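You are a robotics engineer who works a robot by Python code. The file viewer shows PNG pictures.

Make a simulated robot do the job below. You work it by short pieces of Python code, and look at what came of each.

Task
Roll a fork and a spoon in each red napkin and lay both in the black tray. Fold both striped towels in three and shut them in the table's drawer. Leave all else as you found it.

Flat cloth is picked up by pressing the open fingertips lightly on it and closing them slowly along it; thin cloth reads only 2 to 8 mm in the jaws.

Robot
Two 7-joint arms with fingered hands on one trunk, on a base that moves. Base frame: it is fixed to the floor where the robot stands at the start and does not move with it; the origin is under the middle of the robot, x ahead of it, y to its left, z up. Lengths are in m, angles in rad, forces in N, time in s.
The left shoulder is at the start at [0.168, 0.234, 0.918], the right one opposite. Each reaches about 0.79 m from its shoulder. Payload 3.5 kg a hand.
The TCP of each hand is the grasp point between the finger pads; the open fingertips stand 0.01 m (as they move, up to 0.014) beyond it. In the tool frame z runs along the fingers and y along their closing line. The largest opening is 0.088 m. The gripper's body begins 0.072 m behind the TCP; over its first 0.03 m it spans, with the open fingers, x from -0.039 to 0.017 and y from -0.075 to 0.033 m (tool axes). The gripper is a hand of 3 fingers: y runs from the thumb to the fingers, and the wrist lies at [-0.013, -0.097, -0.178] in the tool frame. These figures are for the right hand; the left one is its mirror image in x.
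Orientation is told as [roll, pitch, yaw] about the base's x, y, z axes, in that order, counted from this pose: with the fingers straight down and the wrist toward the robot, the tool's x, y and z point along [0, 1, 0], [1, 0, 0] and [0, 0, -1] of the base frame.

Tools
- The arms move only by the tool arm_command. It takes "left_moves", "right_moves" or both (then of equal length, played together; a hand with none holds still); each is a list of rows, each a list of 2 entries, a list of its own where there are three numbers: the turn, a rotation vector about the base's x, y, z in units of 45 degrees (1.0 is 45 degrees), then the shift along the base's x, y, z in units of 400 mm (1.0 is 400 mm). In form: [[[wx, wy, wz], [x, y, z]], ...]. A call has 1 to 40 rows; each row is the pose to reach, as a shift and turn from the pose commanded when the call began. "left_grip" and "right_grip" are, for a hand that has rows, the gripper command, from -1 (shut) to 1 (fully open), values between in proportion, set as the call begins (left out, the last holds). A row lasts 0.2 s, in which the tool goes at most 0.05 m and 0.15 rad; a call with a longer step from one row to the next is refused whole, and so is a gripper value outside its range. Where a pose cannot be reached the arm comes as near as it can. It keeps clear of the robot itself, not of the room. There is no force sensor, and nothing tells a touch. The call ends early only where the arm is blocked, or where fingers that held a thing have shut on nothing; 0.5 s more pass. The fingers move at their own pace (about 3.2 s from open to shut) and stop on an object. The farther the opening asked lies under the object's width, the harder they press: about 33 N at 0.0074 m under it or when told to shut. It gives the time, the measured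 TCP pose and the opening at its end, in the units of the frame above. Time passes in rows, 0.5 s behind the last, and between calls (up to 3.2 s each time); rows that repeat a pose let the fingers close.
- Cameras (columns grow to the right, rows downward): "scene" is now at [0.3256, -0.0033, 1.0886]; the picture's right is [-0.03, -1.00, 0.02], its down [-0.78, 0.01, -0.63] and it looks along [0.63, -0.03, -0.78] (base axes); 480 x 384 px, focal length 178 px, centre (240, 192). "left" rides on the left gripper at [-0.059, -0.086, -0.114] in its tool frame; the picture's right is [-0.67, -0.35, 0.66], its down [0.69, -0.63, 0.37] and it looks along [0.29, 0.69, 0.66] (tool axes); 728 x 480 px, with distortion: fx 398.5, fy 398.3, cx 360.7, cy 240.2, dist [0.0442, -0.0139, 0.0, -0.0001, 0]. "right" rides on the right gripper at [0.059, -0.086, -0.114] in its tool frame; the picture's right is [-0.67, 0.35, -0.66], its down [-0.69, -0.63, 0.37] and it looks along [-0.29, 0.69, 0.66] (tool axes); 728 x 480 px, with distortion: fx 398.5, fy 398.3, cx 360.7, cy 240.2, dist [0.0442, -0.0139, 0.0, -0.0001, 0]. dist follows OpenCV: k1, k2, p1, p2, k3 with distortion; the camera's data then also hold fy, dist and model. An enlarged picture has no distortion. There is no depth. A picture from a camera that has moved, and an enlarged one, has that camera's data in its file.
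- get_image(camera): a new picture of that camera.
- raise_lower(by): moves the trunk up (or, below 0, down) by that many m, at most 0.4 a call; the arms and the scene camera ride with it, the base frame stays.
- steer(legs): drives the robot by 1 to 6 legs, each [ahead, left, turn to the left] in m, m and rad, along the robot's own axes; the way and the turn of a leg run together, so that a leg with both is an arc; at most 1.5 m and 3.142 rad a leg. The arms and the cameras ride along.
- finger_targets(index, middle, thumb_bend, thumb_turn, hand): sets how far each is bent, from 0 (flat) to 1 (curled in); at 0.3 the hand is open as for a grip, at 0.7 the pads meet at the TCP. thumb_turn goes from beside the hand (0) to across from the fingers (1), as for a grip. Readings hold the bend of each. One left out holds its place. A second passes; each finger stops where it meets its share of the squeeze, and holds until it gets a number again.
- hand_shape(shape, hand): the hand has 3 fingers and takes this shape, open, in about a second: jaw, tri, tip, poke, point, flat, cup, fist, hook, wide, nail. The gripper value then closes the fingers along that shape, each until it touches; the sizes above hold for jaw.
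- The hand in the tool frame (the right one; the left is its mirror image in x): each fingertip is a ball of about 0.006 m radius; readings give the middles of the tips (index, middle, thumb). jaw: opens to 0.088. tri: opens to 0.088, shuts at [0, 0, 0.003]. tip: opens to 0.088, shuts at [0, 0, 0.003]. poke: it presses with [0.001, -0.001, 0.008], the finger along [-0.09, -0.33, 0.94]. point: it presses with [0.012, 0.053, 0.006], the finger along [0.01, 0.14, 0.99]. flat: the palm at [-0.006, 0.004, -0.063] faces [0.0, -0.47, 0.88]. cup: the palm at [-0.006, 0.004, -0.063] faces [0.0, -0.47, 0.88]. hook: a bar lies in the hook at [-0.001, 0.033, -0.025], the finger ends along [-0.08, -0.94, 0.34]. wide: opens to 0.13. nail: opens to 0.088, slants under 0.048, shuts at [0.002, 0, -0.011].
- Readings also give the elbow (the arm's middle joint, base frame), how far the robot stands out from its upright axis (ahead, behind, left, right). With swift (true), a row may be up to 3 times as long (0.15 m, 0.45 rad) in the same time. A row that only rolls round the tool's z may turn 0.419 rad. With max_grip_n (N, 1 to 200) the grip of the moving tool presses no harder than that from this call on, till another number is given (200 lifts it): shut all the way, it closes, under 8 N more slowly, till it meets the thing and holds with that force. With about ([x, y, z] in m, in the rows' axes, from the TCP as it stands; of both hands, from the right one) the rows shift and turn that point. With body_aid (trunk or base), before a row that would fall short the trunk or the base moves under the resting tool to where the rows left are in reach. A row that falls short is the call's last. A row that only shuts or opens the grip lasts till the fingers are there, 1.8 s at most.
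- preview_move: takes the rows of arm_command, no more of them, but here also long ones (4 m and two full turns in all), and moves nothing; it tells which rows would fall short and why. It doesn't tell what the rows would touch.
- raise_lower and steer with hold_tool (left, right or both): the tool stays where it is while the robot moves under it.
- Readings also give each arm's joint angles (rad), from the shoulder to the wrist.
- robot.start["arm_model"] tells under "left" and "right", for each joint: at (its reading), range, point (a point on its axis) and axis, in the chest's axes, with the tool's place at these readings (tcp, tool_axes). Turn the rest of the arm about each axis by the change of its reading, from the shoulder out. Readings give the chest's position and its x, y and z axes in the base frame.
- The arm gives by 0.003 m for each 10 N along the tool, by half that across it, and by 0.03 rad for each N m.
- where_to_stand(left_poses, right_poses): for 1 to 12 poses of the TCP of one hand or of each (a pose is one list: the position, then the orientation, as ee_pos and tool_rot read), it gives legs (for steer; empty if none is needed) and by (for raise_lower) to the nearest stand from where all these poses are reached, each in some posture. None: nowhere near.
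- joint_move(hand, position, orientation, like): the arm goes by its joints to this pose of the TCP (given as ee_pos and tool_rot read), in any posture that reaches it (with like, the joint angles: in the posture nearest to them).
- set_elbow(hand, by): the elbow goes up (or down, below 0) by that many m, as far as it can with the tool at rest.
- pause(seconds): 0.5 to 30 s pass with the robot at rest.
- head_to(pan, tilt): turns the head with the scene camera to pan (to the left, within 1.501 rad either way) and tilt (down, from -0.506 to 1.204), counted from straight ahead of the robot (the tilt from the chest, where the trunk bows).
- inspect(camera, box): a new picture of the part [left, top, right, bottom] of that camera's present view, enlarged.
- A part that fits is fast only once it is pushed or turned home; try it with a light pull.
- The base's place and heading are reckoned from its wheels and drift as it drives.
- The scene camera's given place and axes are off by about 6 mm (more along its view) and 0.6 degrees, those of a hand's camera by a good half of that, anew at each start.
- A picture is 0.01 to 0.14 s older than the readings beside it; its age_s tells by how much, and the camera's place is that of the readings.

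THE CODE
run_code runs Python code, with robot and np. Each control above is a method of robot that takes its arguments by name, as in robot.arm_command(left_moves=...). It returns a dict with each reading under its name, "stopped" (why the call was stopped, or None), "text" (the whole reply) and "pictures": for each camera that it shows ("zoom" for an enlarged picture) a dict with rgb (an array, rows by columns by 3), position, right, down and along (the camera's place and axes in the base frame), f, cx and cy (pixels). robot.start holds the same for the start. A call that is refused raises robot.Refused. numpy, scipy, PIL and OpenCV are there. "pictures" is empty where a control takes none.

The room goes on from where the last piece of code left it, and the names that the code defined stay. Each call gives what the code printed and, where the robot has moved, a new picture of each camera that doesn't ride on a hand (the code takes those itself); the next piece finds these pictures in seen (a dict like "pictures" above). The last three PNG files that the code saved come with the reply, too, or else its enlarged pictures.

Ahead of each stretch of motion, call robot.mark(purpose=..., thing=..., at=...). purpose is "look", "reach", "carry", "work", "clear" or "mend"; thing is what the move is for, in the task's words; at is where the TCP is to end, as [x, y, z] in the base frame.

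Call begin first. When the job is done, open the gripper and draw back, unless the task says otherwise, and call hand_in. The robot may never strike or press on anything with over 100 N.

Request:
begin()

```text
The code runs in /workdir/runs/start0.
clock: 0.0
left_ee_pos: [0.5117, 0.2442, 0.906]
left_tool_rot: [0.0, 0.002, 0.0]
left_width: 0.0877
left_shape: jaw
left_bend: [0.3, 0.3, 0.3, 0.97]
left_fingertips: [[-0.0056, 0.0492, 0.0016], [0.0083, 0.0496, 0.0025], [0.0006, -0.0495, 0.0009]]
left_joint angles: [1.672, 1.63, -0.541, 2.29, 2.162, -1.979, 1.763]
left_elbow: [0.296, 0.5, 0.986]
right_ee_pos: [0.5041, -0.2439, 0.9687]
right_tool_rot: [0.0, 0.0, 0.002]
right_width: 0.0877
right_shape: jaw
right_bend: [0.3, 0.3, 0.3, 0.97]
right_fingertips: [[0.0048, 0.0489, 0.0019], [-0.0098, 0.0501, 0.0033], [-0.0001, -0.0501, 0.0003]]
right_joint angles: [2.559, 1.716, -1.363, 2.192, -2.056, 1.873, -2.691]
right_elbow: [0.266, -0.49, 1.052]
trunk travel left (down, up): [-0.032, 0.422]
robot x, y, heading: [-0.0022, -0.0017, 0.003]
stands out: [0.58, 0.25, 0.56, 0.56]
chest position: [0.1101, -0.0, 0.9245]
chest axes: [[0.8913, 0.0, -0.4534], [0.0, 1.0, 0.0], [0.4534, 0.0, 0.8913]]
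head pan, tilt: [-0.033, 0.421]
at 0 s; pictures: scene
```

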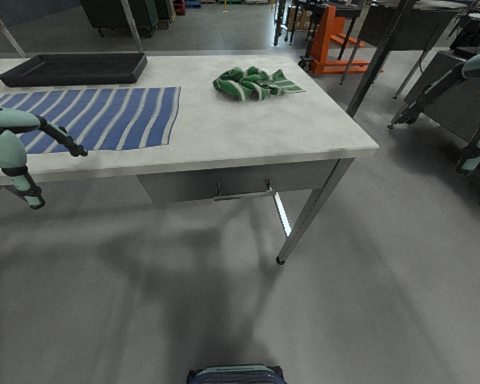

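```python
import pprint
from PIL import Image
s=robot.start
for k,v in s.items():
    if k not in('pictures','text'): print(k, v)
print(s['pictures'].keys())
p=s['pictures']['scene']
print({k:v for k,v in p.items() if k!='rgb'})
for c in ['left','right']:
    r=robot.get_image(camera=c)
    pp=r['pictures'][c]
    print({k:v for k,v in pp.items() if k!='rgb'})
    Image.fromarray(pp['rgb']).save(f'{c}0.png')
r=robot.inspect(camera='scene',box=[0,20,400,280])
pp=r['pictures']['zoom']; print(pp['rgb'].shape,{k:v for k,v in pp.items() if k!='rgb'})
Image.fromarray(pp['rgb']).save('z0.png')
```

```text
stopped None
clock 0.0
left_ee_pos [0.5117, 0.2442, 0.906]
left_tool_rot [0.0, 0.002, 0.0]
left_width 0.0877
left_shape jaw
left_bend [0.3, 0.3, 0.3, 0.97]
left_fingertips [[-0.0056, 0.0492, 0.0016], [0.0083, 0.0496, 0.0025], [0.0006, -0.0495, 0.0009]]
left_joint angles [1.672, 1.63, -0.541, 2.29, 2.162, -1.979, 1.763]
left_elbow [0.296, 0.5, 0.986]
right_ee_pos [0.5041, -0.2439, 0.9687]
right_tool_rot [0.0, 0.0, 0.002]
right_width 0.0877
right_shape jaw
right_bend [0.3, 0.3, 0.3, 0.97]
right_fingertips [[0.0048, 0.0489, 0.0019], [-0.0098, 0.0501, 0.0033], [-0.0001, -0.0501, 0.0003]]
right_joint angles [2.559, 1.716, -1.363, 2.192, -2.056, 1.873, -2.691]
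right_elbow [0.266, -0.49, 1.052]
trunk travel left (down, up) [-0.032, 0.422]
robot x, y, heading [-0.0022, -0.0017, 0.003]
stands out [0.58, 0.25, 0.56, 0.56]
chest position [0.1101, -0.0, 0.9245]
chest axes [[0.8913, 0.0, -0.4534], [0.0, 1.0, 0.0], [0.4534, 0.0, 0.8913]]
head pan, tilt [-0.033, 0.421]
arm_model {'left': {'at': [1.67272, 1.63014, -0.54035, 2.28935, 2.16159, -1.97938, 1.76261], 'range': [[-1.15192, 2.96706], [-0.40143, 2.56563], [-2.56563, 2.56563], [0.03491, 2.51327], [-2.86234, 2.86234], [-2.86234, 2.86234], [-3.00197, 3.00197]], 'point': [[0.0352, 0.173, -0.0003], [0.0549, 0.2339, 0.0207], [0.0762, 0.3171, 0.0489], [0.1376, 0.5, 0.1385], [0.1642, 0.4308, 0.1993], [0.1934, 0.2568, 0.2809], [0.2429, 0.2568, 0.2569]], 'axis': [[0.0014, -0.9553, -0.2955], [-0.1064, -0.294, 0.9499], [-0.2356, -0.9206, -0.3114], [0.8831, -0.0691, -0.464], [-0.1503, 0.8953, -0.4193], [-0.8207, 0.1647, -0.5471], [-0.9, -0.0003, 0.4359]], 'slides': [False, False, False, False, False, False, False], 'tcp': [0.3608, 0.2441, 0.1669], 'tool_axes': [[-0.0004, 1.0, -0.0002], [0.8897, 0.0005, 0.4565], [0.4565, 0.0, -0.8897]]}, 'right': {'at': [2.55935, 1.71531, -1.36275, 2.19301, -2.05513, 1.87326, -2.69165], 'range': [[-1.15192, 2.96706], [-0.40143, 2.56563], [-2.56563, 2.56563], [0.03491, 2.51327], [-2.86234, 2.86234], [-2.86234, 2.86234], [-3.00197, 3.00197]], 'point': [[0.0352, -0.173, -0.0003], [0.046, -0.2296, 0.0346], [0.0535, -0.3114, 0.0722], [0.0813, -0.4903, 0.1841], [0.1112, -0.4253, 0.2479], [0.1578, -0.2568, 0.333], [0.2074, -0.2567, 0.3091]], 'axis': [[-0.0014, -0.9553, 0.2955], [0.8378, -0.1625, -0.5213], [0.0832, -0.9056, 0.4159], [-0.9311, 0.0781, 0.3562], [0.24, 0.8666, 0.4375], [0.2851, 0.7797, -0.5575], [0.9004, 0.0012, -0.435]], 'slides': [False, False, False,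 False, False, False, False], 'tcp': [0.3253, -0.2439, 0.2191], 'tool_axes': [[-0.0018, 1.0, -0.001], [0.8893, 0.0021, 0.4573], [0.4573, -0.0001, -0.8893]]}}
dict_keys(['scene', 'right', 'left'])
{'position': array([ 0.3256, -0.0033,  1.0886]), 'right': array([-0.0298, -0.9994,  0.0152]), 'down': array([-0.7778,  0.0137, -0.6284]), 'along': array([ 0.6278, -0.0306, -0.7777]), 'f': 178.2, 'cx': 240.0, 'cy': 192.0, 'age_s': 0.068}
{'position': array([0.4249, 0.1862, 1.02  ]), 'right': array([-0.3499, -0.6696, -0.6552]), 'down': array([-0.6303,  0.6857, -0.3642]), 'along': array([ 0.693 ,  0.2855, -0.662 ]), 'f': 398.5, 'cx': 360.7, 'cy': 240.2, 'fy': 398.3, 'dist': array([ 0.0442, -0.0139,  0.    , -0.0001,  0.    ]), 'model': 'radial', 'age_s': 0.074}
{'position': array([ 0.4192, -0.1858,  1.0831]), 'right': array([ 0.3503, -0.6697,  0.6549]), 'down': array([-0.6286, -0.6864, -0.3656]), 'along': array([ 0.6943, -0.2835, -0.6614]), 'f': 398.5, 'cx': 360.7, 'cy': 240.2, 'fy': 398.3, 'dist': array([ 0.0442, -0.0139,  0.    , -0.0001,  0.    ]), 'model': 'radial', 'age_s': 0.076}
(384, 480, 3) {'position': array([ 0.3256, -0.0033,  1.0886]), 'right': array([-0.0298, -0.9994,  0.0152]), 'down': array([-0.7778,  0.0137, -0.6284]), 'along': array([ 0.6278, -0.0306, -0.7777]), 'f': 213.8, 'cx': 288.0, 'cy': 230.4, 'age_s': 0.068}
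at 0 s; pictures: left0.png, right0.png, z0.png
```

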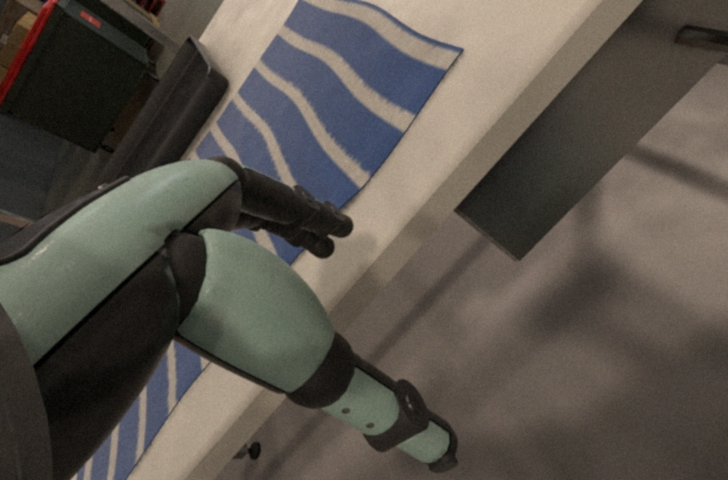

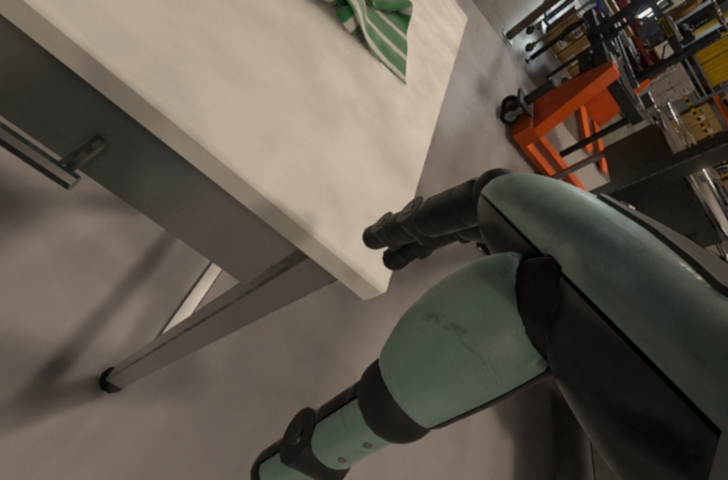

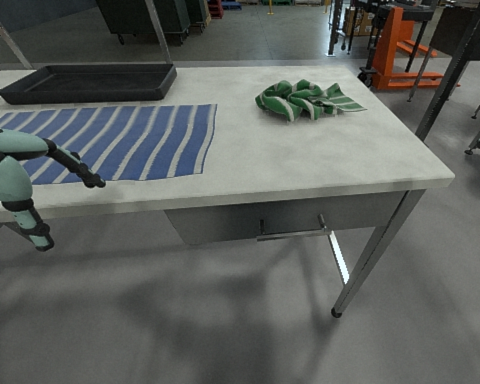

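```python
import cv2
def save(p,name,scale=1):
    im=Image.fromarray(p['rgb'])
    if scale!=1: im=im.resize((int(im.width*scale),int(im.height*scale)),Image.LANCZOS)
    im.save(name)
S0=robot.start['pictures']['scene']; L0=robot.start['pictures']['left']; R0=robot.start['pictures']['right']
robot.mark(purpose='look',thing='table, napkins and cutlery',at=[0.5117,0.2442,0.906])
r=robot.head_to(pan=0.8,tilt=0.25)
print(r['text'])
S1=robot.get_image(camera='scene')['pictures']['scene']
save(S1,'a.png',2)
```

```text
clock: 1.6
left_ee_pos: [0.5118, 0.2444, 0.9058]
left_tool_rot: [0.0, 0.002, 0.0]
left_width: 0.0877
left_shape: jaw
left_bend: [0.3, 0.3, 0.3, 0.97]
left_fingertips: [[-0.0056, 0.0492, 0.0016], [0.0083, 0.0496, 0.0025], [0.0006, -0.0495, 0.0009]]
left_joint angles: [1.672, 1.63, -0.541, 2.288, 2.162, -1.979, 1.761]
left_elbow: [0.295, 0.5, 0.985]
right_ee_pos: [0.5043, -0.2437, 0.9686]
right_tool_rot: [0.0, 0.002, 0.002]
right_width: 0.0877
right_shape: jaw
right_bend: [0.3, 0.3, 0.3, 0.97]
right_fingertips: [[0.0048, 0.0489, 0.0019], [-0.0098, 0.0501, 0.0033], [-0.0001, -0.0501, 0.0003]]
right_joint angles: [2.559, 1.714, -1.363, 2.192, -2.054, 1.873, -2.691]
right_elbow: [0.266, -0.49, 1.052]
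trunk travel left (down, up): [-0.032, 0.422]
robot x, y, heading: [-0.0022, -0.0017, 0.003]
stands out: [0.58, 0.25, 0.56, 0.56]
chest position: [0.1101, 0.0001, 0.9245]
chest axes: [[0.8913, -0.0001, -0.4534], [0.0, 1.0, -0.0001], [0.4534, 0.0, 0.8913]]
head pan, tilt: [0.798, 0.251]
at 2 s; pictures: scene, a.png
```

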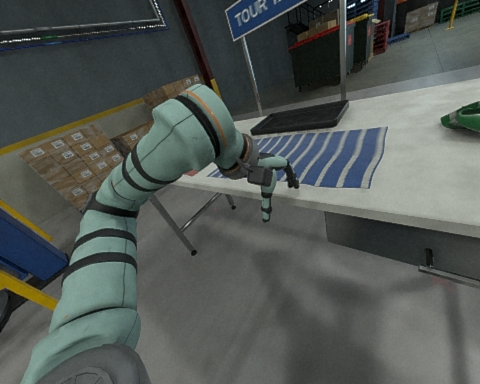

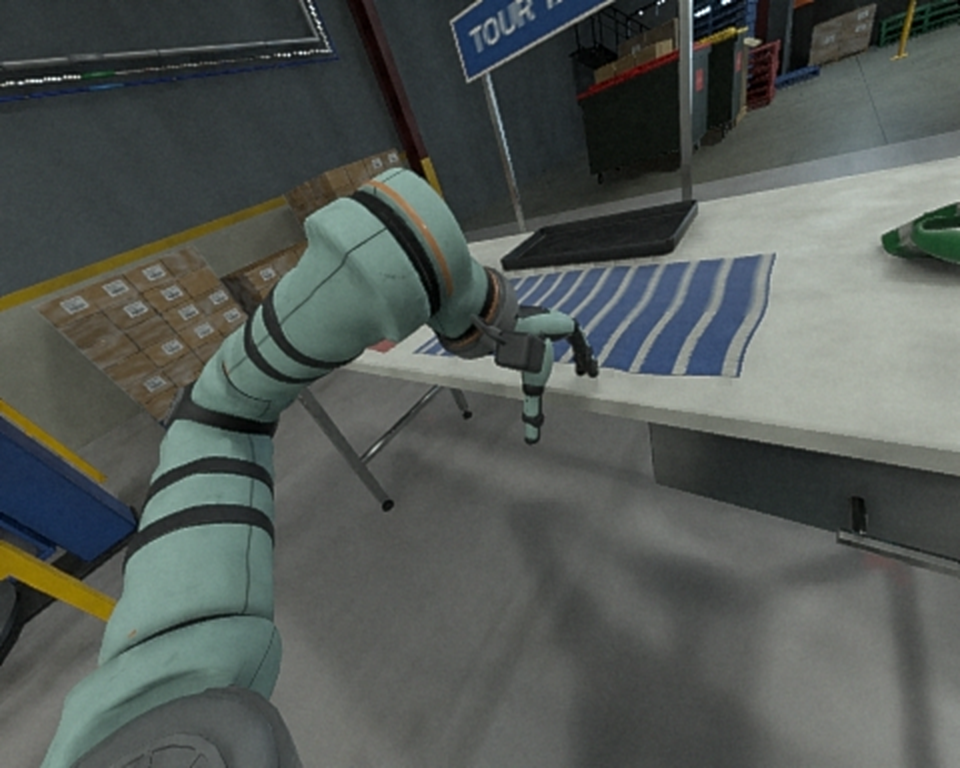

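```python
def ray(p,u,v):
    if 'dist' in p and p.get('dist') is not None:
        K=np.array([[p['f'],0,p['cx']],[0,p.get('fy',p['f']),p['cy']],[0,0,1]])
        x,y=cv2.undistortPoints(np.array([[[u,v]]],float),K,np.array(p['dist'],float))[0,0]
    else:
        x=(u-p['cx'])/p['f']; y=(v-p['cy'])/p['f']
    d=x*np.array(p['right'])+y*np.array(p['down'])+np.array(p['along'])
    return np.array(p['position'],float),d/np.linalg.norm(d)
def onz(p,u,v,z):
    o,d=ray(p,u,v); return o+d*(z-o[2])/d[2]
def tri(*obs):
    A=np.zeros((3,3));b=np.zeros(3);rs=[]
    for p,u,v in obs:
        o,d=ray(p,u,v);M=np.eye(3)-np.outer(d,d);A+=M;b+=M@o;rs.append((o,M))
    x=np.linalg.solve(A,b)
    return x,[round(float(np.linalg.norm(M@(x-o))),4) for o,M in rs]
def proj(p,X):
    X=np.atleast_2d(np.array(X,float))-np.array(p['position'])
    c=np.stack([X@np.array(p['right']),X@np.array(p['down']),X@np.array(p['along'])],1)
    x=c[:,0]/c[:,2];y=c[:,1]/c[:,2]
    if 'dist' in p and p.get('dist') is not None:
        k=p['dist'];r2=x*x+y*y;f=1+k[0]*r2+k[1]*r2*r2
        x=x*f;y=y*f
    return np.stack([x*p['f']+p['cx'],y*p.get('fy',p['f'])+p['cy']],1)
np.set_printoptions(precision=4,suppress=True)
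print('towel corner',tri((S0,168,144.5),(L0,463,48)))
print('towel corner',tri((S1,370,188),(L0,463,48)))
print('table corner',tri((S0,379,148),(R0,385,292)))
print('green corner',tri((S0,306,91),(R0,405,82)))
print('handle end',tri((S0,274,191.5),(R0,75,183)))
save(S0,'a.png',3)
```

```text
towel corner (array([0.6434, 0.1349, 0.8597]), [0.0018, 0.0018])
towel corner (array([0.64  , 0.1356, 0.8624]), [0.0016, 0.0016])
table corner (array([ 0.6523, -0.3375,  0.8377]), [0.0004, 0.0004])
green corner (array([ 0.9119, -0.2295,  0.8588]), [0.0008, 0.0008])
handle end (array([ 0.5846, -0.0981,  0.7617]), [0.0043, 0.0043])
at 2 s; pictures: a.png
```

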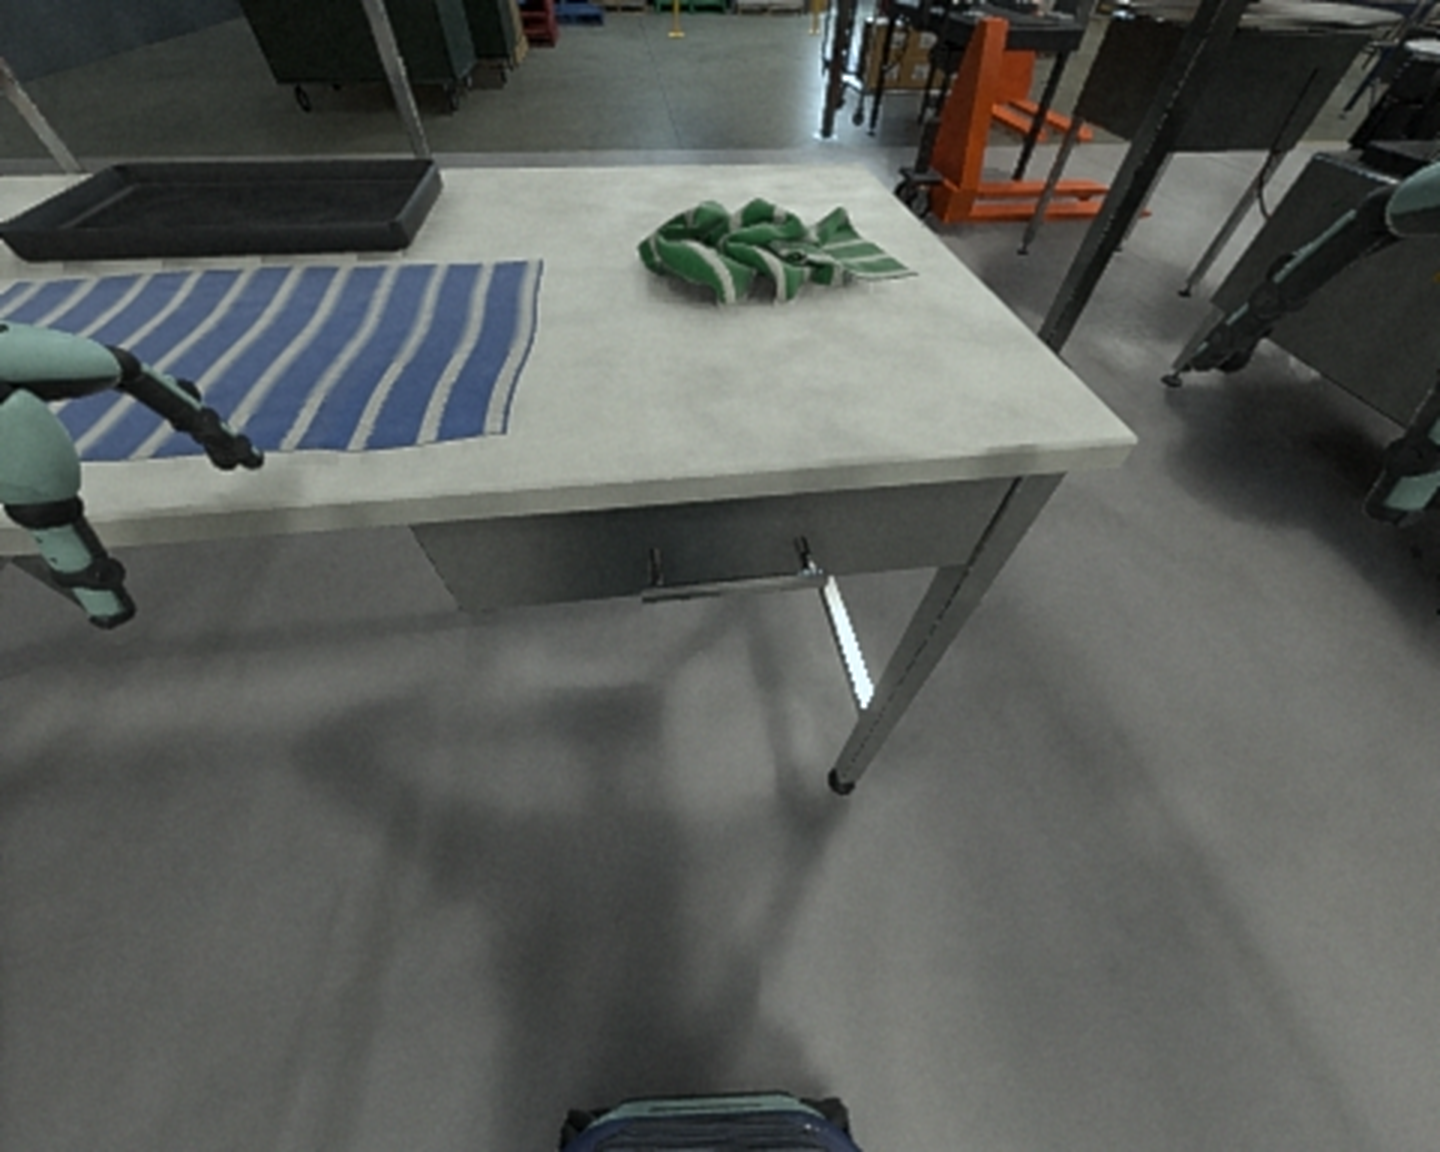

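```python
for uv in [(1137,440),(650,482),(0,525),(868,167),(500,166),(508,434),(543,261)]:
    print(uv,onz(S0,uv[0]/3,uv[1]/3,0.858))
def st(r,keys=('clock','stopped','left_ee_pos','left_tool_rot','left_width','right_ee_pos','right_tool_rot','right_width','robot x, y, heading','chest position','trunk travel left (down, up)','left_elbow','right_elbow')):
    global LAST
    LAST=r
    print(' | '.join(f"{k}={r.get(k)}" for k in keys))
robot.mark(purpose='look',thing='table, napkins and cutlery',at=[0.5117,0.2442,1.2])
r=robot.raise_lower(by=0.3); print(r['text']); st(r)
S2=robot.get_image(camera='scene')['pictures']['scene']
save(S2,'a.png',2)
```

```text
(1137, 440) [ 0.631  -0.3129  0.858 ]
(650, 482) [0.5904 0.0304 0.858 ]
(0, 525) [0.5574 0.4072 0.858 ]
(868, 167) [ 1.2824 -0.2536  0.858 ]
(500, 166) [1.2698 0.2793 0.858 ]
(508, 434) [0.642  0.1321 0.858 ]
(543, 261) [0.9383 0.1601 0.858 ]
clock: 5.9
left_ee_pos: [0.5126, 0.2443, 1.205]
left_tool_rot: [0.0, 0.002, 0.0]
left_width: 0.0877
left_shape: jaw
left_bend: [0.3, 0.3, 0.3, 0.97]
left_fingertips: [[-0.0056, 0.0492, 0.0016], [0.0083, 0.0496, 0.0025], [0.0006, -0.0495, 0.0009]]
left_joint angles: [1.408, 1.297, -0.969, 1.908, 1.775, -1.667, 1.457]
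left_elbow: [0.229, 0.469, 1.322]
right_ee_pos: [0.5055, -0.2436, 1.2677]
right_tool_rot: [-0.002, -0.002, 0.004]
right_width: 0.0877
right_shape: jaw
right_bend: [0.3, 0.3, 0.3, 0.97]
right_fingertips: [[0.0048, 0.0489, 0.0019], [-0.0098, 0.0501, 0.0033], [-0.0001, -0.0501, 0.0003]]
right_joint angles: [1.775, 1.37, -1.264, 1.85, -2.145, 1.599, -2.698]
right_elbow: [0.211, -0.46, 1.386]
trunk travel left (down, up): [-0.332, 0.122]
robot x, y, heading: [-0.0022, -0.0017, 0.003]
stands out: [0.58, 0.23, 0.54, 0.53]
chest position: [-0.0138, 0.0001, 1.2569]
chest axes: [[0.999, 0.0, -0.0444], [0.0, 1.0, -0.0001], [0.0444, 0.0001, 0.999]]
head pan, tilt: [0.798, 0.251]
clock=5.9 | stopped=None | left_ee_pos=[0.5126, 0.2443, 1.205] | left_tool_rot=[0.0, 0.002, 0.0] | left_width=0.0877 | right_ee_pos=[0.5055, -0.2436, 1.2677] | right_tool_rot=[-0.002, -0.002, 0.004] | right_width=0.0877 | robot x, y, heading=[-0.0022, -0.0017, 0.003] | chest position=[-0.0138, 0.0001, 1.2569] | trunk travel left (down, up)=[-0.332, 0.122] | left_elbow=[0.229, 0.469, 1.322] | right_elbow=[0.211, -0.46, 1.386]
at 6 s; pictures: scene, a.png
```

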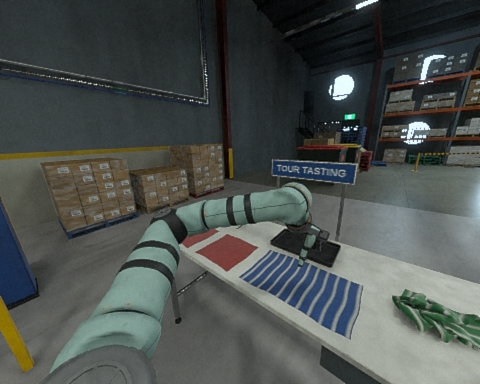

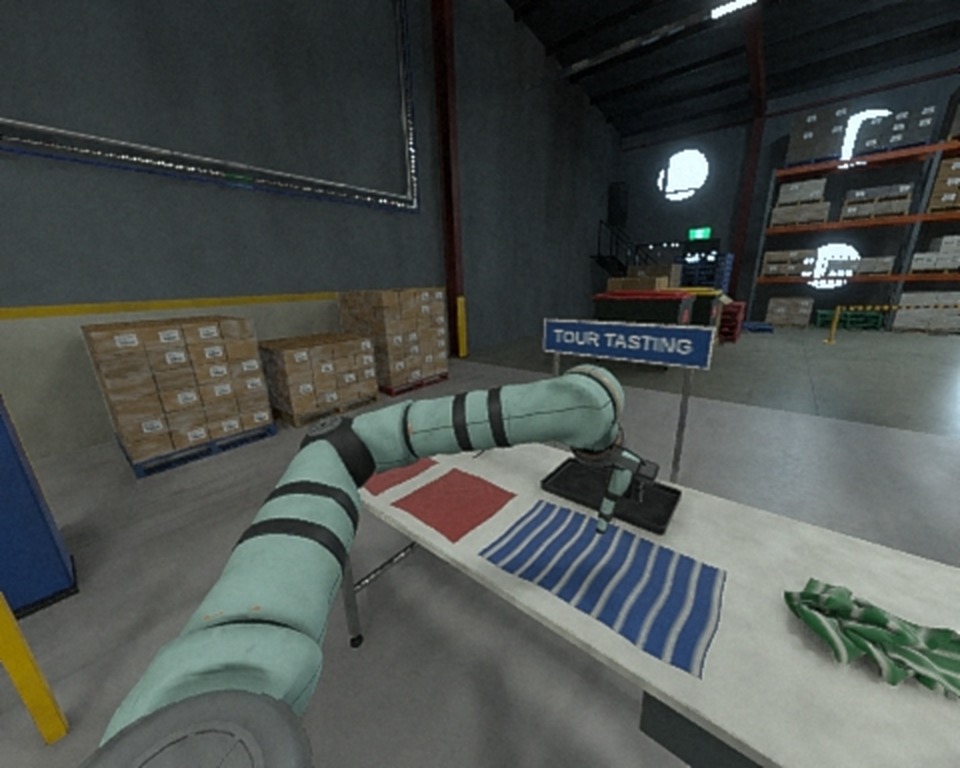

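```python
print({k:v for k,v in S2.items() if k!='rgb'})
for n,uv in dict(n1a=(457,469),n1b=(516,495),n1c=(455,542),n1d=(392,503),n2=(376,495),n2b=(438,462),e0=(362,503),e1=(640,680),e2=(768,766),b1=(480,554),b2=(542,501),b3=(726,570),b4=(703,678),t1=(541,483),t2=(665,531),t3=(682,488)).items():
    print(n,onz(S2,uv[0]/2,uv[1]/2,0.858))
print(tri((S2,703/2,678/2),(S0,508/3,434/3),(L0,463,48)))
print(tri((S2,726/2,570/2),(S0,543/3,261/3)))
r=robot.inspect(camera='scene',box=[160,200,300,290]); save(r['pictures']['zoom'],'a.png',2)
for c in ['left','right']:
    save(robot.get_image(camera=c)['pictures'][c],c+'.png')
```

```text
{'position': array([0.0869, 0.071 , 1.5133]), 'right': array([ 0.7155, -0.6979, -0.0318]), 'down': array([-0.2161, -0.1779, -0.96  ]), 'along': array([ 0.6644,  0.6937, -0.2781]), 'f': 178.2, 'cx': 240.0, 'cy': 192.0, 'age_s': 0.069}
n1a [0.8222 0.9745 0.858 ]
n1b [0.8428 0.7122 0.858 ]
n1c [0.5712 0.6911 0.858 ]
n1d [0.5479 0.9657 0.858 ]
n2 [0.535  1.0427 0.858 ]
n2b [0.8076 1.0679 0.858 ]
e0 [0.4828 1.0352 0.858 ]
e1 [0.5717 0.2109 0.858 ]
e2 [0.584 0.041 0.858]
b1 [0.5867 0.6131 0.858 ]
b2 [0.8726 0.6334 0.858 ]
b3 [0.9421 0.1685 0.858 ]
b4 [0.6484 0.1373 0.858 ]
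t1 [0.9526 0.6961 0.858 ]
t2 [0.9852 0.3159 0.858 ]
t3 [1.2319 0.351  0.858 ]
(array([0.6488, 0.1352, 0.8561]), [0.0024, 0.0026, 0.0022])
(array([0.9541, 0.1671, 0.8507]), [0.003, 0.003])
at 6 s; pictures: a.png, left.png, right.png
```

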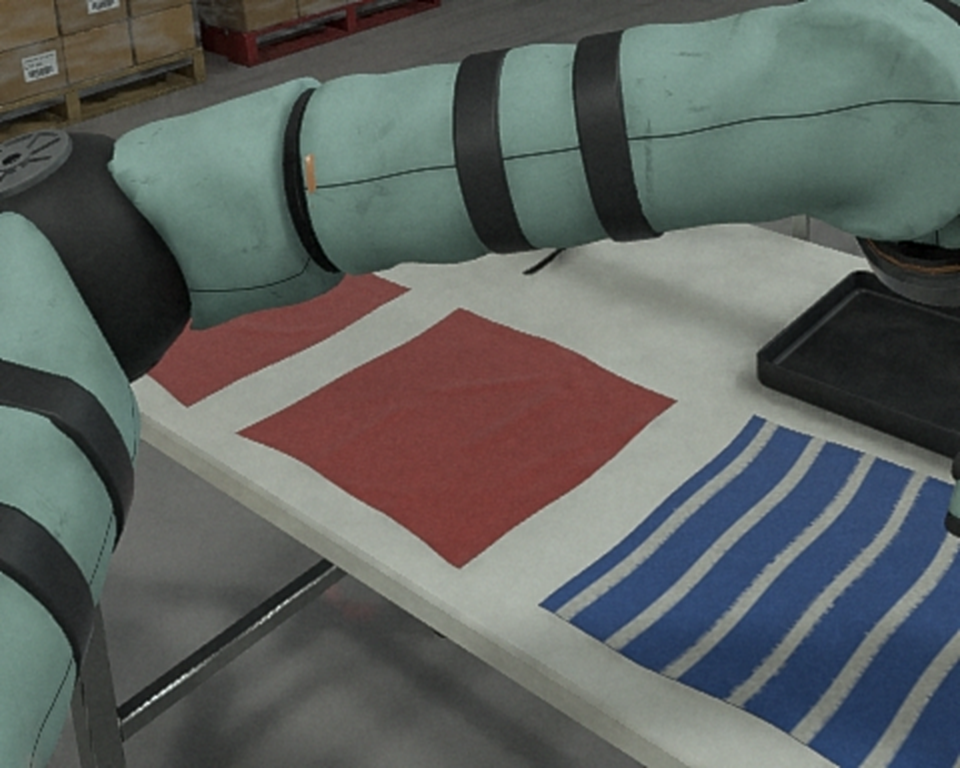

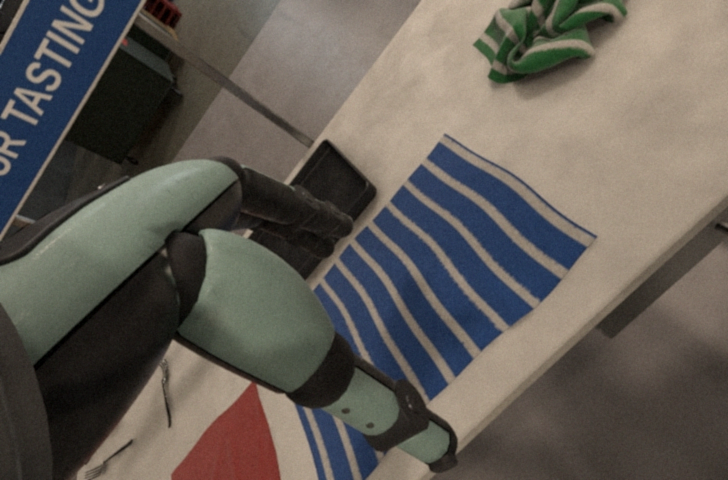

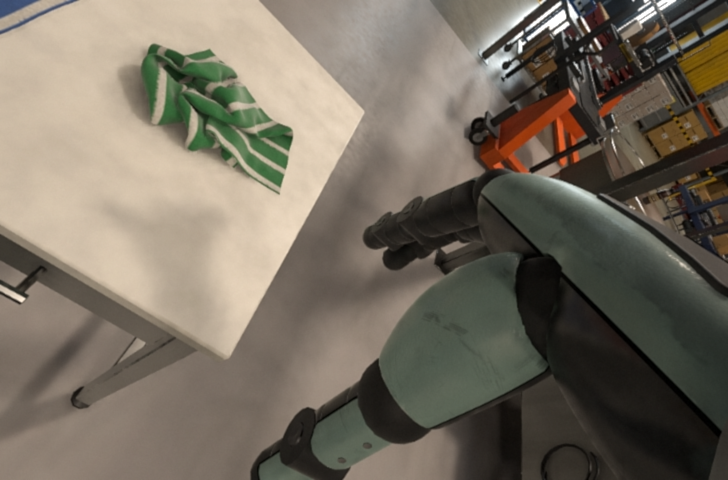

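```python
print('post',onz(S2,55/2,738/2,0),'blue',onz(S2,75/2,590/2,0),'leg',onz(S2,356/2,643/2,0),'rleg',onz(S0,841/3,790/3,0))
for z in (0.1,0.2,0.3,0.4): print('base front',onz(S0,240,365,z),onz(S0,190,375,z))
L2=robot.get_image(camera='left')['pictures']['left']
print(onz(L2,165,395,0.86),onz(L2,108,460,0.86))
print(robot.where_to_stand(left_poses=[[0.55,1.2,0.86,0,0,0.1],[0.95,1.2,0.86,0,0,0.1]],right_poses=[[0.57,0.8,0.86,0,0,0.1],[0.95,0.9,0.86,0,0,0.1]])['text'])
```

```text
post [-0.4246  1.7815  0.    ] blue [-0.4326  2.6993  0.    ] leg [ 0.4923  1.3373 -0.    ] rleg [ 0.6543 -0.27    0.    ]
base front [ 0.2349 -0.0156  0.1   ] [0.213  0.1795 0.1   ]
base front [ 0.2441 -0.0144  0.2   ] [0.2244 0.161  0.2   ]
base front [ 0.2533 -0.0131  0.3   ] [0.2358 0.1425 0.3   ]
base front [ 0.2624 -0.0119  0.4   ] [0.2472 0.124  0.4   ]
[1.0136 1.013  0.86  ] [1.0034 1.2723 0.86  ]
legs: None
by: None
at 6 s; pictures: scene
```

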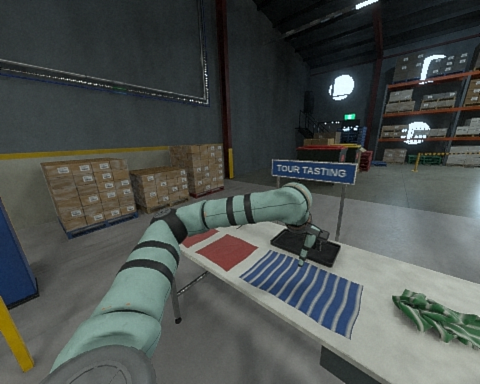

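```python
robot.mark(purpose='reach',thing='red napkins and cutlery',at=[0.64,1.26,1.205])
r=robot.steer(legs=[[0.20,0.96,0.10]]); st(r)
r=robot.head_to(pan=0.0,tilt=0.85); st(r)
S3=robot.get_image(camera='scene')['pictures']['scene']
save(S3,'a.png',2)
L3=robot.get_image(camera='left')['pictures']['left'];save(L3,'l.png')
R3=robot.get_image(camera='right')['pictures']['right'];save(R3,'r.png')
```

```text
clock=11.2 | stopped=None | left_ee_pos=[0.6198, 1.2714, 1.2065] | left_tool_rot=[0.002, 0.0, 0.124] | left_width=0.0877 | right_ee_pos=[0.6716, 0.7857, 1.2689] | right_tool_rot=[0.0, -0.002, 0.126] | right_width=0.0877 | robot x, y, heading=[0.1392, 0.9667, 0.122] | chest position=[0.1273, 0.9648, 1.2569] | trunk travel left (down, up)=[-0.332, 0.123] | left_elbow=[0.312, 1.461, 1.322] | right_elbow=[0.407, 0.537, 1.387]
clock=12.8 | stopped=None | left_ee_pos=[0.6202, 1.2727, 1.206] | left_tool_rot=[0.0, 0.0, 0.124] | left_width=0.0877 | right_ee_pos=[0.6721, 0.7871, 1.2689] | right_tool_rot=[-0.002, -0.002, 0.126] | right_width=0.0877 | robot x, y, heading=[0.1393, 0.9666, 0.122] | chest position=[0.1276, 0.9661, 1.2569] | trunk travel left (down, up)=[-0.332, 0.123] | left_elbow=[0.312, 1.461, 1.322] | right_elbow=[0.407, 0.536, 1.387]
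at 13 s; pictures: scene, a.png, l.png, r.png
```

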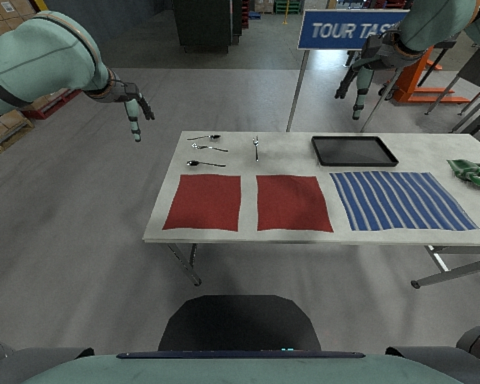

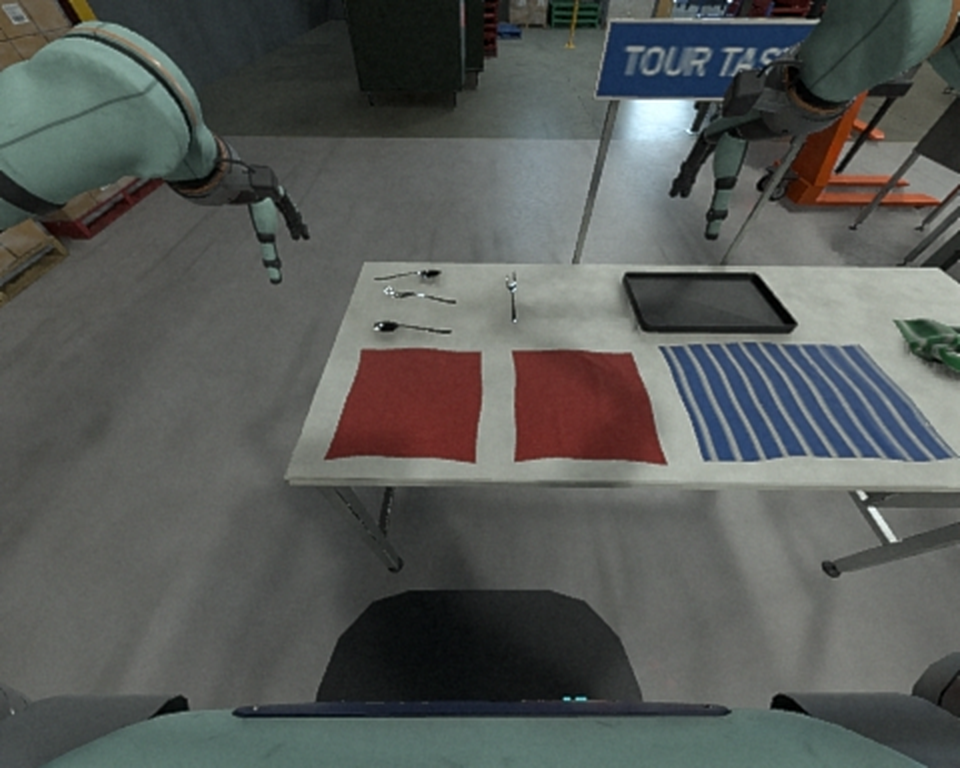

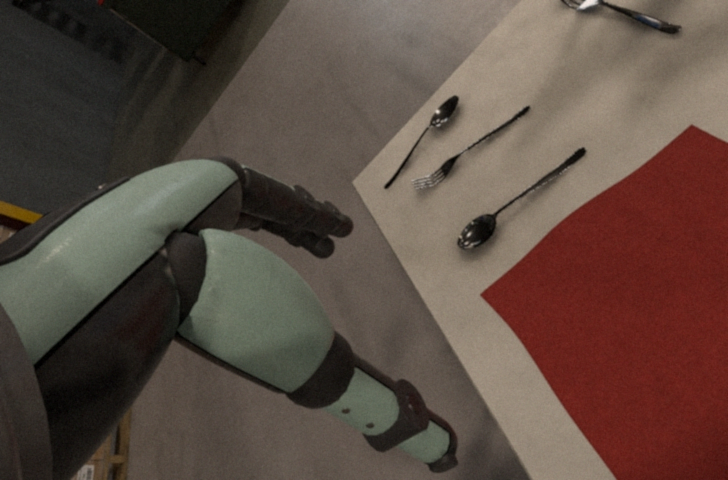

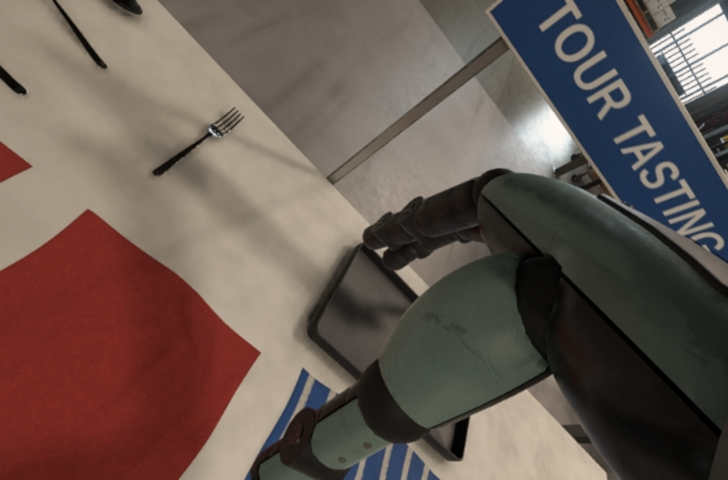

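```python
def zoom(cam,box):
    return robot.inspect(camera=cam,box=box)['pictures']['zoom']
Z1=zoom('scene',[150,120,280,224]); save(Z1,'z1.png',2)
Z2=zoom('scene',[135,150,345,260]); save(Z2,'z2.png',2)
print(Z1['rgb'].shape,Z2['rgb'].shape)
print('n2 far left',tri((S3,361/2,349/2),(L3,481,294)))
print('n2 far right',tri((S3,481/2,352/2),(L3,692,125),(R3,32,167)))
print('n1 far left',tri((S3,512/2,351/2),(R3,88,209)))
print('n1 far right',tri((S3,632/2,353/2),(R3,261,353)))
print('table far left',tri((S3,364/2,262/2),(L3,352,181)))
print('fork end',tri((L3,680,30),(R3,154,174)))
print('fork2 end',tri((L3,529,107),(R3,105,68)))
print('spoon end',tri((L3,585,149),(R3,25,93)))
```

```text
(384, 480, 3) (384, 480, 3)
n2 far left (array([0.7839, 1.3256, 0.859 ]), [0.0006, 0.0006])
n2 far right (array([0.8092, 1.0449, 0.8554]), [0.0028, 0.0036, 0.0058])
n1 far left (array([0.8143, 0.9731, 0.8618]), [0.0035, 0.0035])
n1 far right (array([0.8457, 0.6949, 0.859 ]), [0.0055, 0.0055])
table far left (array([1.128 , 1.4319, 0.863 ]), [0.0018, 0.0018])
fork end (array([0.9175, 0.9737, 0.8574]), [0.0036, 0.0036])
fork2 end (array([0.9778, 1.1323, 0.8563]), [0.0044, 0.0044])
spoon end (array([0.8644, 1.1255, 0.8563]), [0.0038, 0.0038])
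at 13 s; pictures: z1.png, z2.png
```

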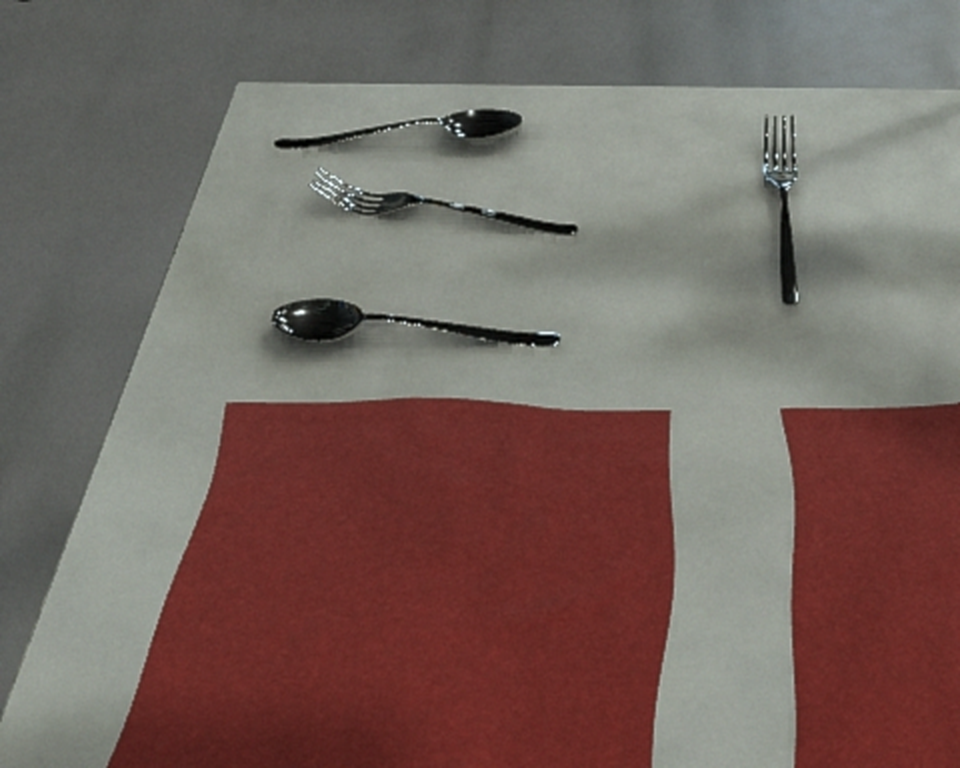

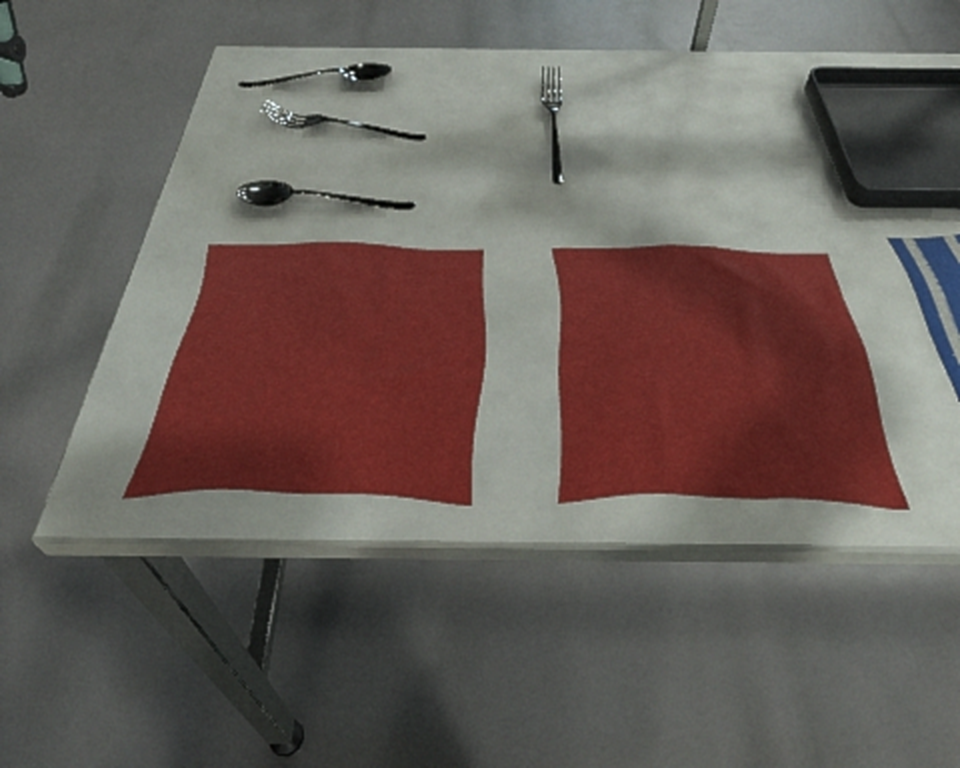

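```python
ZT=0.857
a=onz(Z2,33/2,537/2,ZT); b=onz(Z2,950/2,547/2,ZT); c=onz(Z2,216/2,46/2,ZT); d=onz(Z2,800/2,52/2,ZT)
print(a,b,c,d,np.arctan2(b[0]-a[0],a[1]-b[1]),np.arctan2(c[1]-a[1],c[0]-a[0]),np.arctan2(d[0]-c[0],c[1]-d[1]))
TH=0.115
from scipy.spatial.transform import Rotation as Rot
RT=Rot.from_euler('z',TH).as_matrix()
OT=np.array([a[0],a[1],0.])  # near-left corner: u into the table, v to the left (table is v<0)
def T2B(p): return RT@np.array(p,float)+OT
def B2T(p): return RT.T@(np.array(p,float)-OT)
def top(p,u0,u1,v0,v1,z=None,ppm=1500,grid=0.05,name=None):
    z=ZT if z is None else z
    H=int((u1-u0)*ppm);W=int((v1-v0)*ppm)
    uu=u1-(np.arange(H)+.5)/ppm; vv=v1-(np.arange(W)+.5)/ppm
    U,V=np.meshgrid(uu,vv,indexing='ij')
    X=np.stack([U.ravel(),V.ravel(),np.full(U.size,z)],1)@RT.T+OT
    q=proj(p,X).astype(np.float32)
    q[((X-p['position'])@p['along'])<0.01]=-10
    im=cv2.remap(p['rgb'],q[:,0].reshape(H,W)-.5,q[:,1].reshape(H,W)-.5,cv2.INTER_CUBIC)
    if grid:
        ov=im.copy()
        for u in np.arange(np.ceil(u0/grid)*grid,u1,grid):
            y=int(round((u1-u)*ppm)); cv2.line(ov,(0,y),(W,y),(255,255,0),1)
        for v in np.arange(np.ceil(v0/grid)*grid,v1,grid):
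            x=int(round((v1-v)*ppm)); cv2.line(ov,(x,0),(x,H),(255,255,0),1)
        im=cv2.addWeighted(ov,.3,im,.7,0)
        for u in np.arange(np.ceil(u0/grid)*grid,u1,grid):
            cv2.putText(im,f'{u:.2f}',(2,int((u1-u)*ppm)-2),0,.4,(0,255,255),1)
        for v in np.arange(np.ceil(v0/grid)*grid,v1,grid):
            cv2.putText(im,f'{v:.2f}',(int((v1-v)*ppm)+2,12),0,.4,(0,255,255),1)
    if name: Image.fromarray(im).save(name)
    return im
top(Z2,-0.03,0.72,-0.8,0.03,name='a.png',ppm=1400)
top(L3,0.25,0.72,-0.55,0.03,name='b.png',ppm=1600)
top(R3,0.15,0.72,-0.9,-0.2,name='c.png',ppm=1400);
```

```text
[0.4616 1.3585 0.857 ] [0.54   0.6499 0.857 ] [1.134  1.4351 0.857 ] [1.2124 0.6829 0.857 ] 0.11023164357750044 0.11338958982721485 0.10378514167381823
at 13 s; pictures: a.png, b.png, c.png
```

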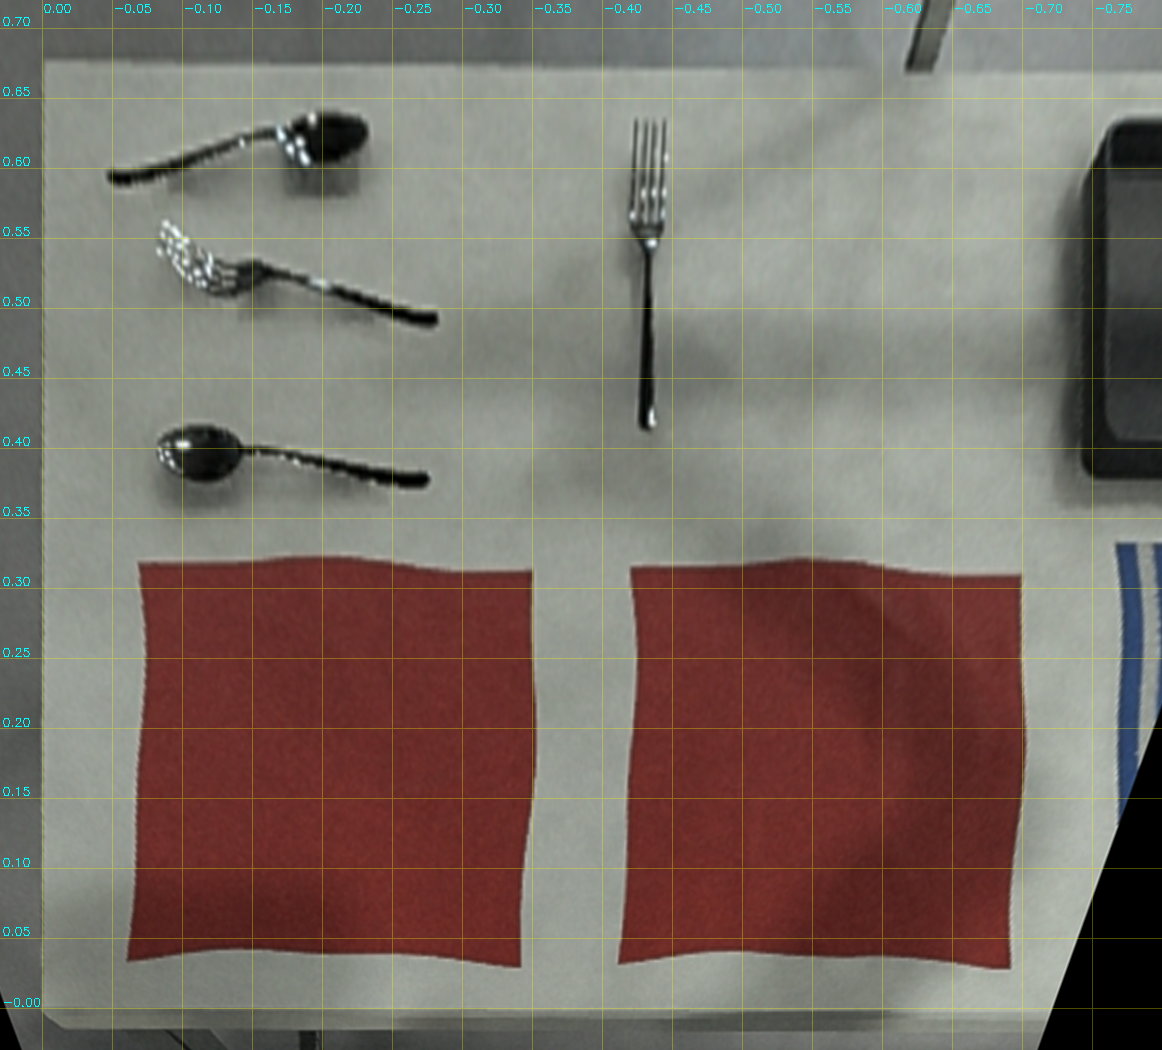

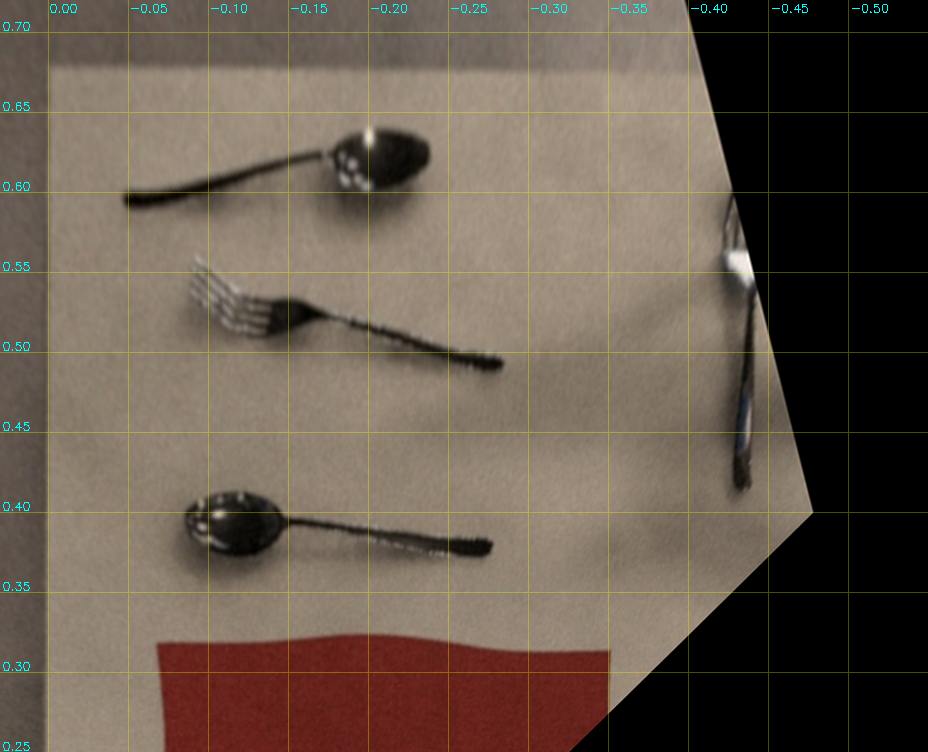

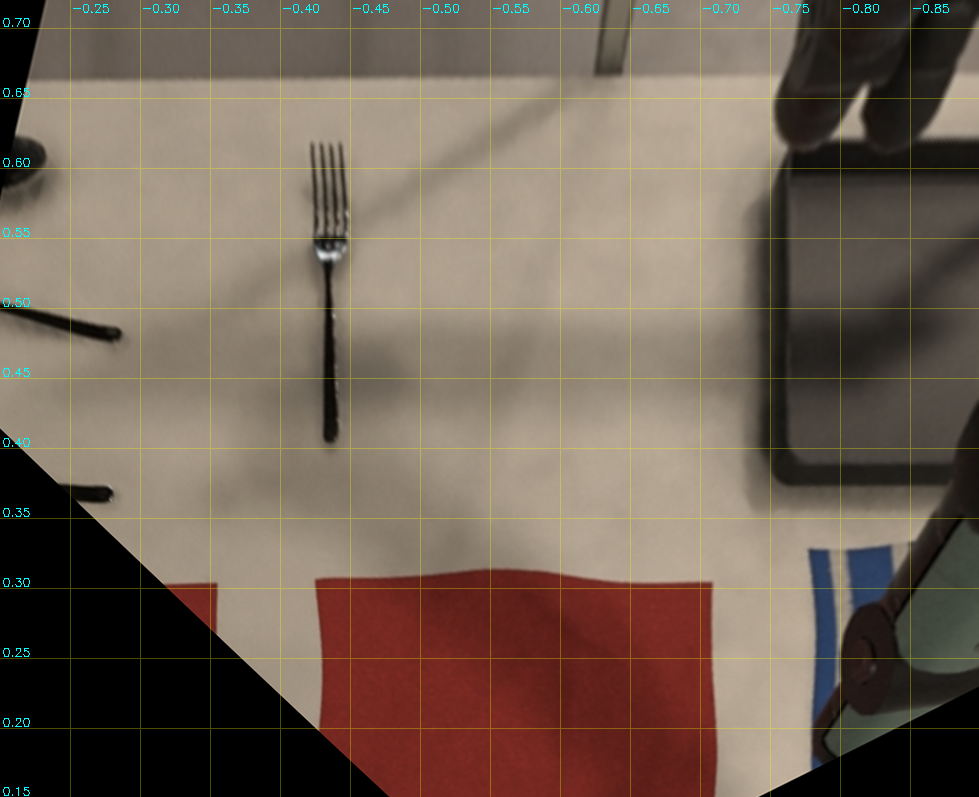

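```python
import time
for z in (0.1,0.2,0.3,0.4): print('base front',B2T(onz(S3,240,295,z)),B2T(onz(S3,160,348,z)))
print('robot',B2T([0.1393,0.9666,0]))
def pose6(p,rpy): return [*map(float,T2B(p)),rpy[0],rpy[1],rpy[2]+TH]
for u,v,pt in [(0.39,-0.18,0),(0.52,-0.18,0),(0.61,-0.14,0),(0.61,-0.14,-0.3)]:
    r=robot.where_to_stand(left_poses=[pose6([u,v,0.865],[0,pt,0]),pose6([0.12,-0.2,0.865],[0,0,0])])
    print(u,v,pt,r['text'].replace('\n',' '))
r=robot.preview_move(left_moves=[[[0,0,0],list((T2B([0.39,-0.18,0.865])-np.array(LAST['left_ee_pos']))/0.4)]])
print(r['text'])
```

```text
base front [-0.0586 -0.3494  0.1   ] [-0.3279  0.1075  0.1   ]
base front [-0.0739 -0.3495  0.2   ] [-0.3233  0.0738  0.2   ]
base front [-0.0892 -0.3496  0.3   ] [-0.3187  0.04    0.3   ]
base front [-0.1045 -0.3497  0.4   ] [-0.3142  0.0062  0.4   ]
robot [-0.3651 -0.3523  0.    ]
0.39 -0.18 0 legs: [[0.075, 0.0, 0.0]] by: -0.2
0.52 -0.18 0 legs: [[0.15, 0.15, 0.0], [0.0, 0.0, -1.047]] by: 0.0
0.61 -0.14 0 legs: [[0.15, 0.15, 0.0], [0.0, 0.0, -1.047]] by: 0.0
0.61 -0.14 -0.3 legs: [[0.15, 0.15, 0.0], [0.0, 0.0, -1.047]] by: 0.0
left hand would fall short: row 1 (row 1: the arm is stretched; short by 0.082 m and 0.0 rad; the last pose is in reach with the trunk moved by -0.2 m; with body_aid the robot looks for a place from which the rows are in reach)
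left fingertips at the last pose, as now bent (base frame): [[0.918, 1.225, 0.865], [0.917, 1.239, 0.864], [0.819, 1.218, 0.866]]
at 13 s; pictures: scene
```

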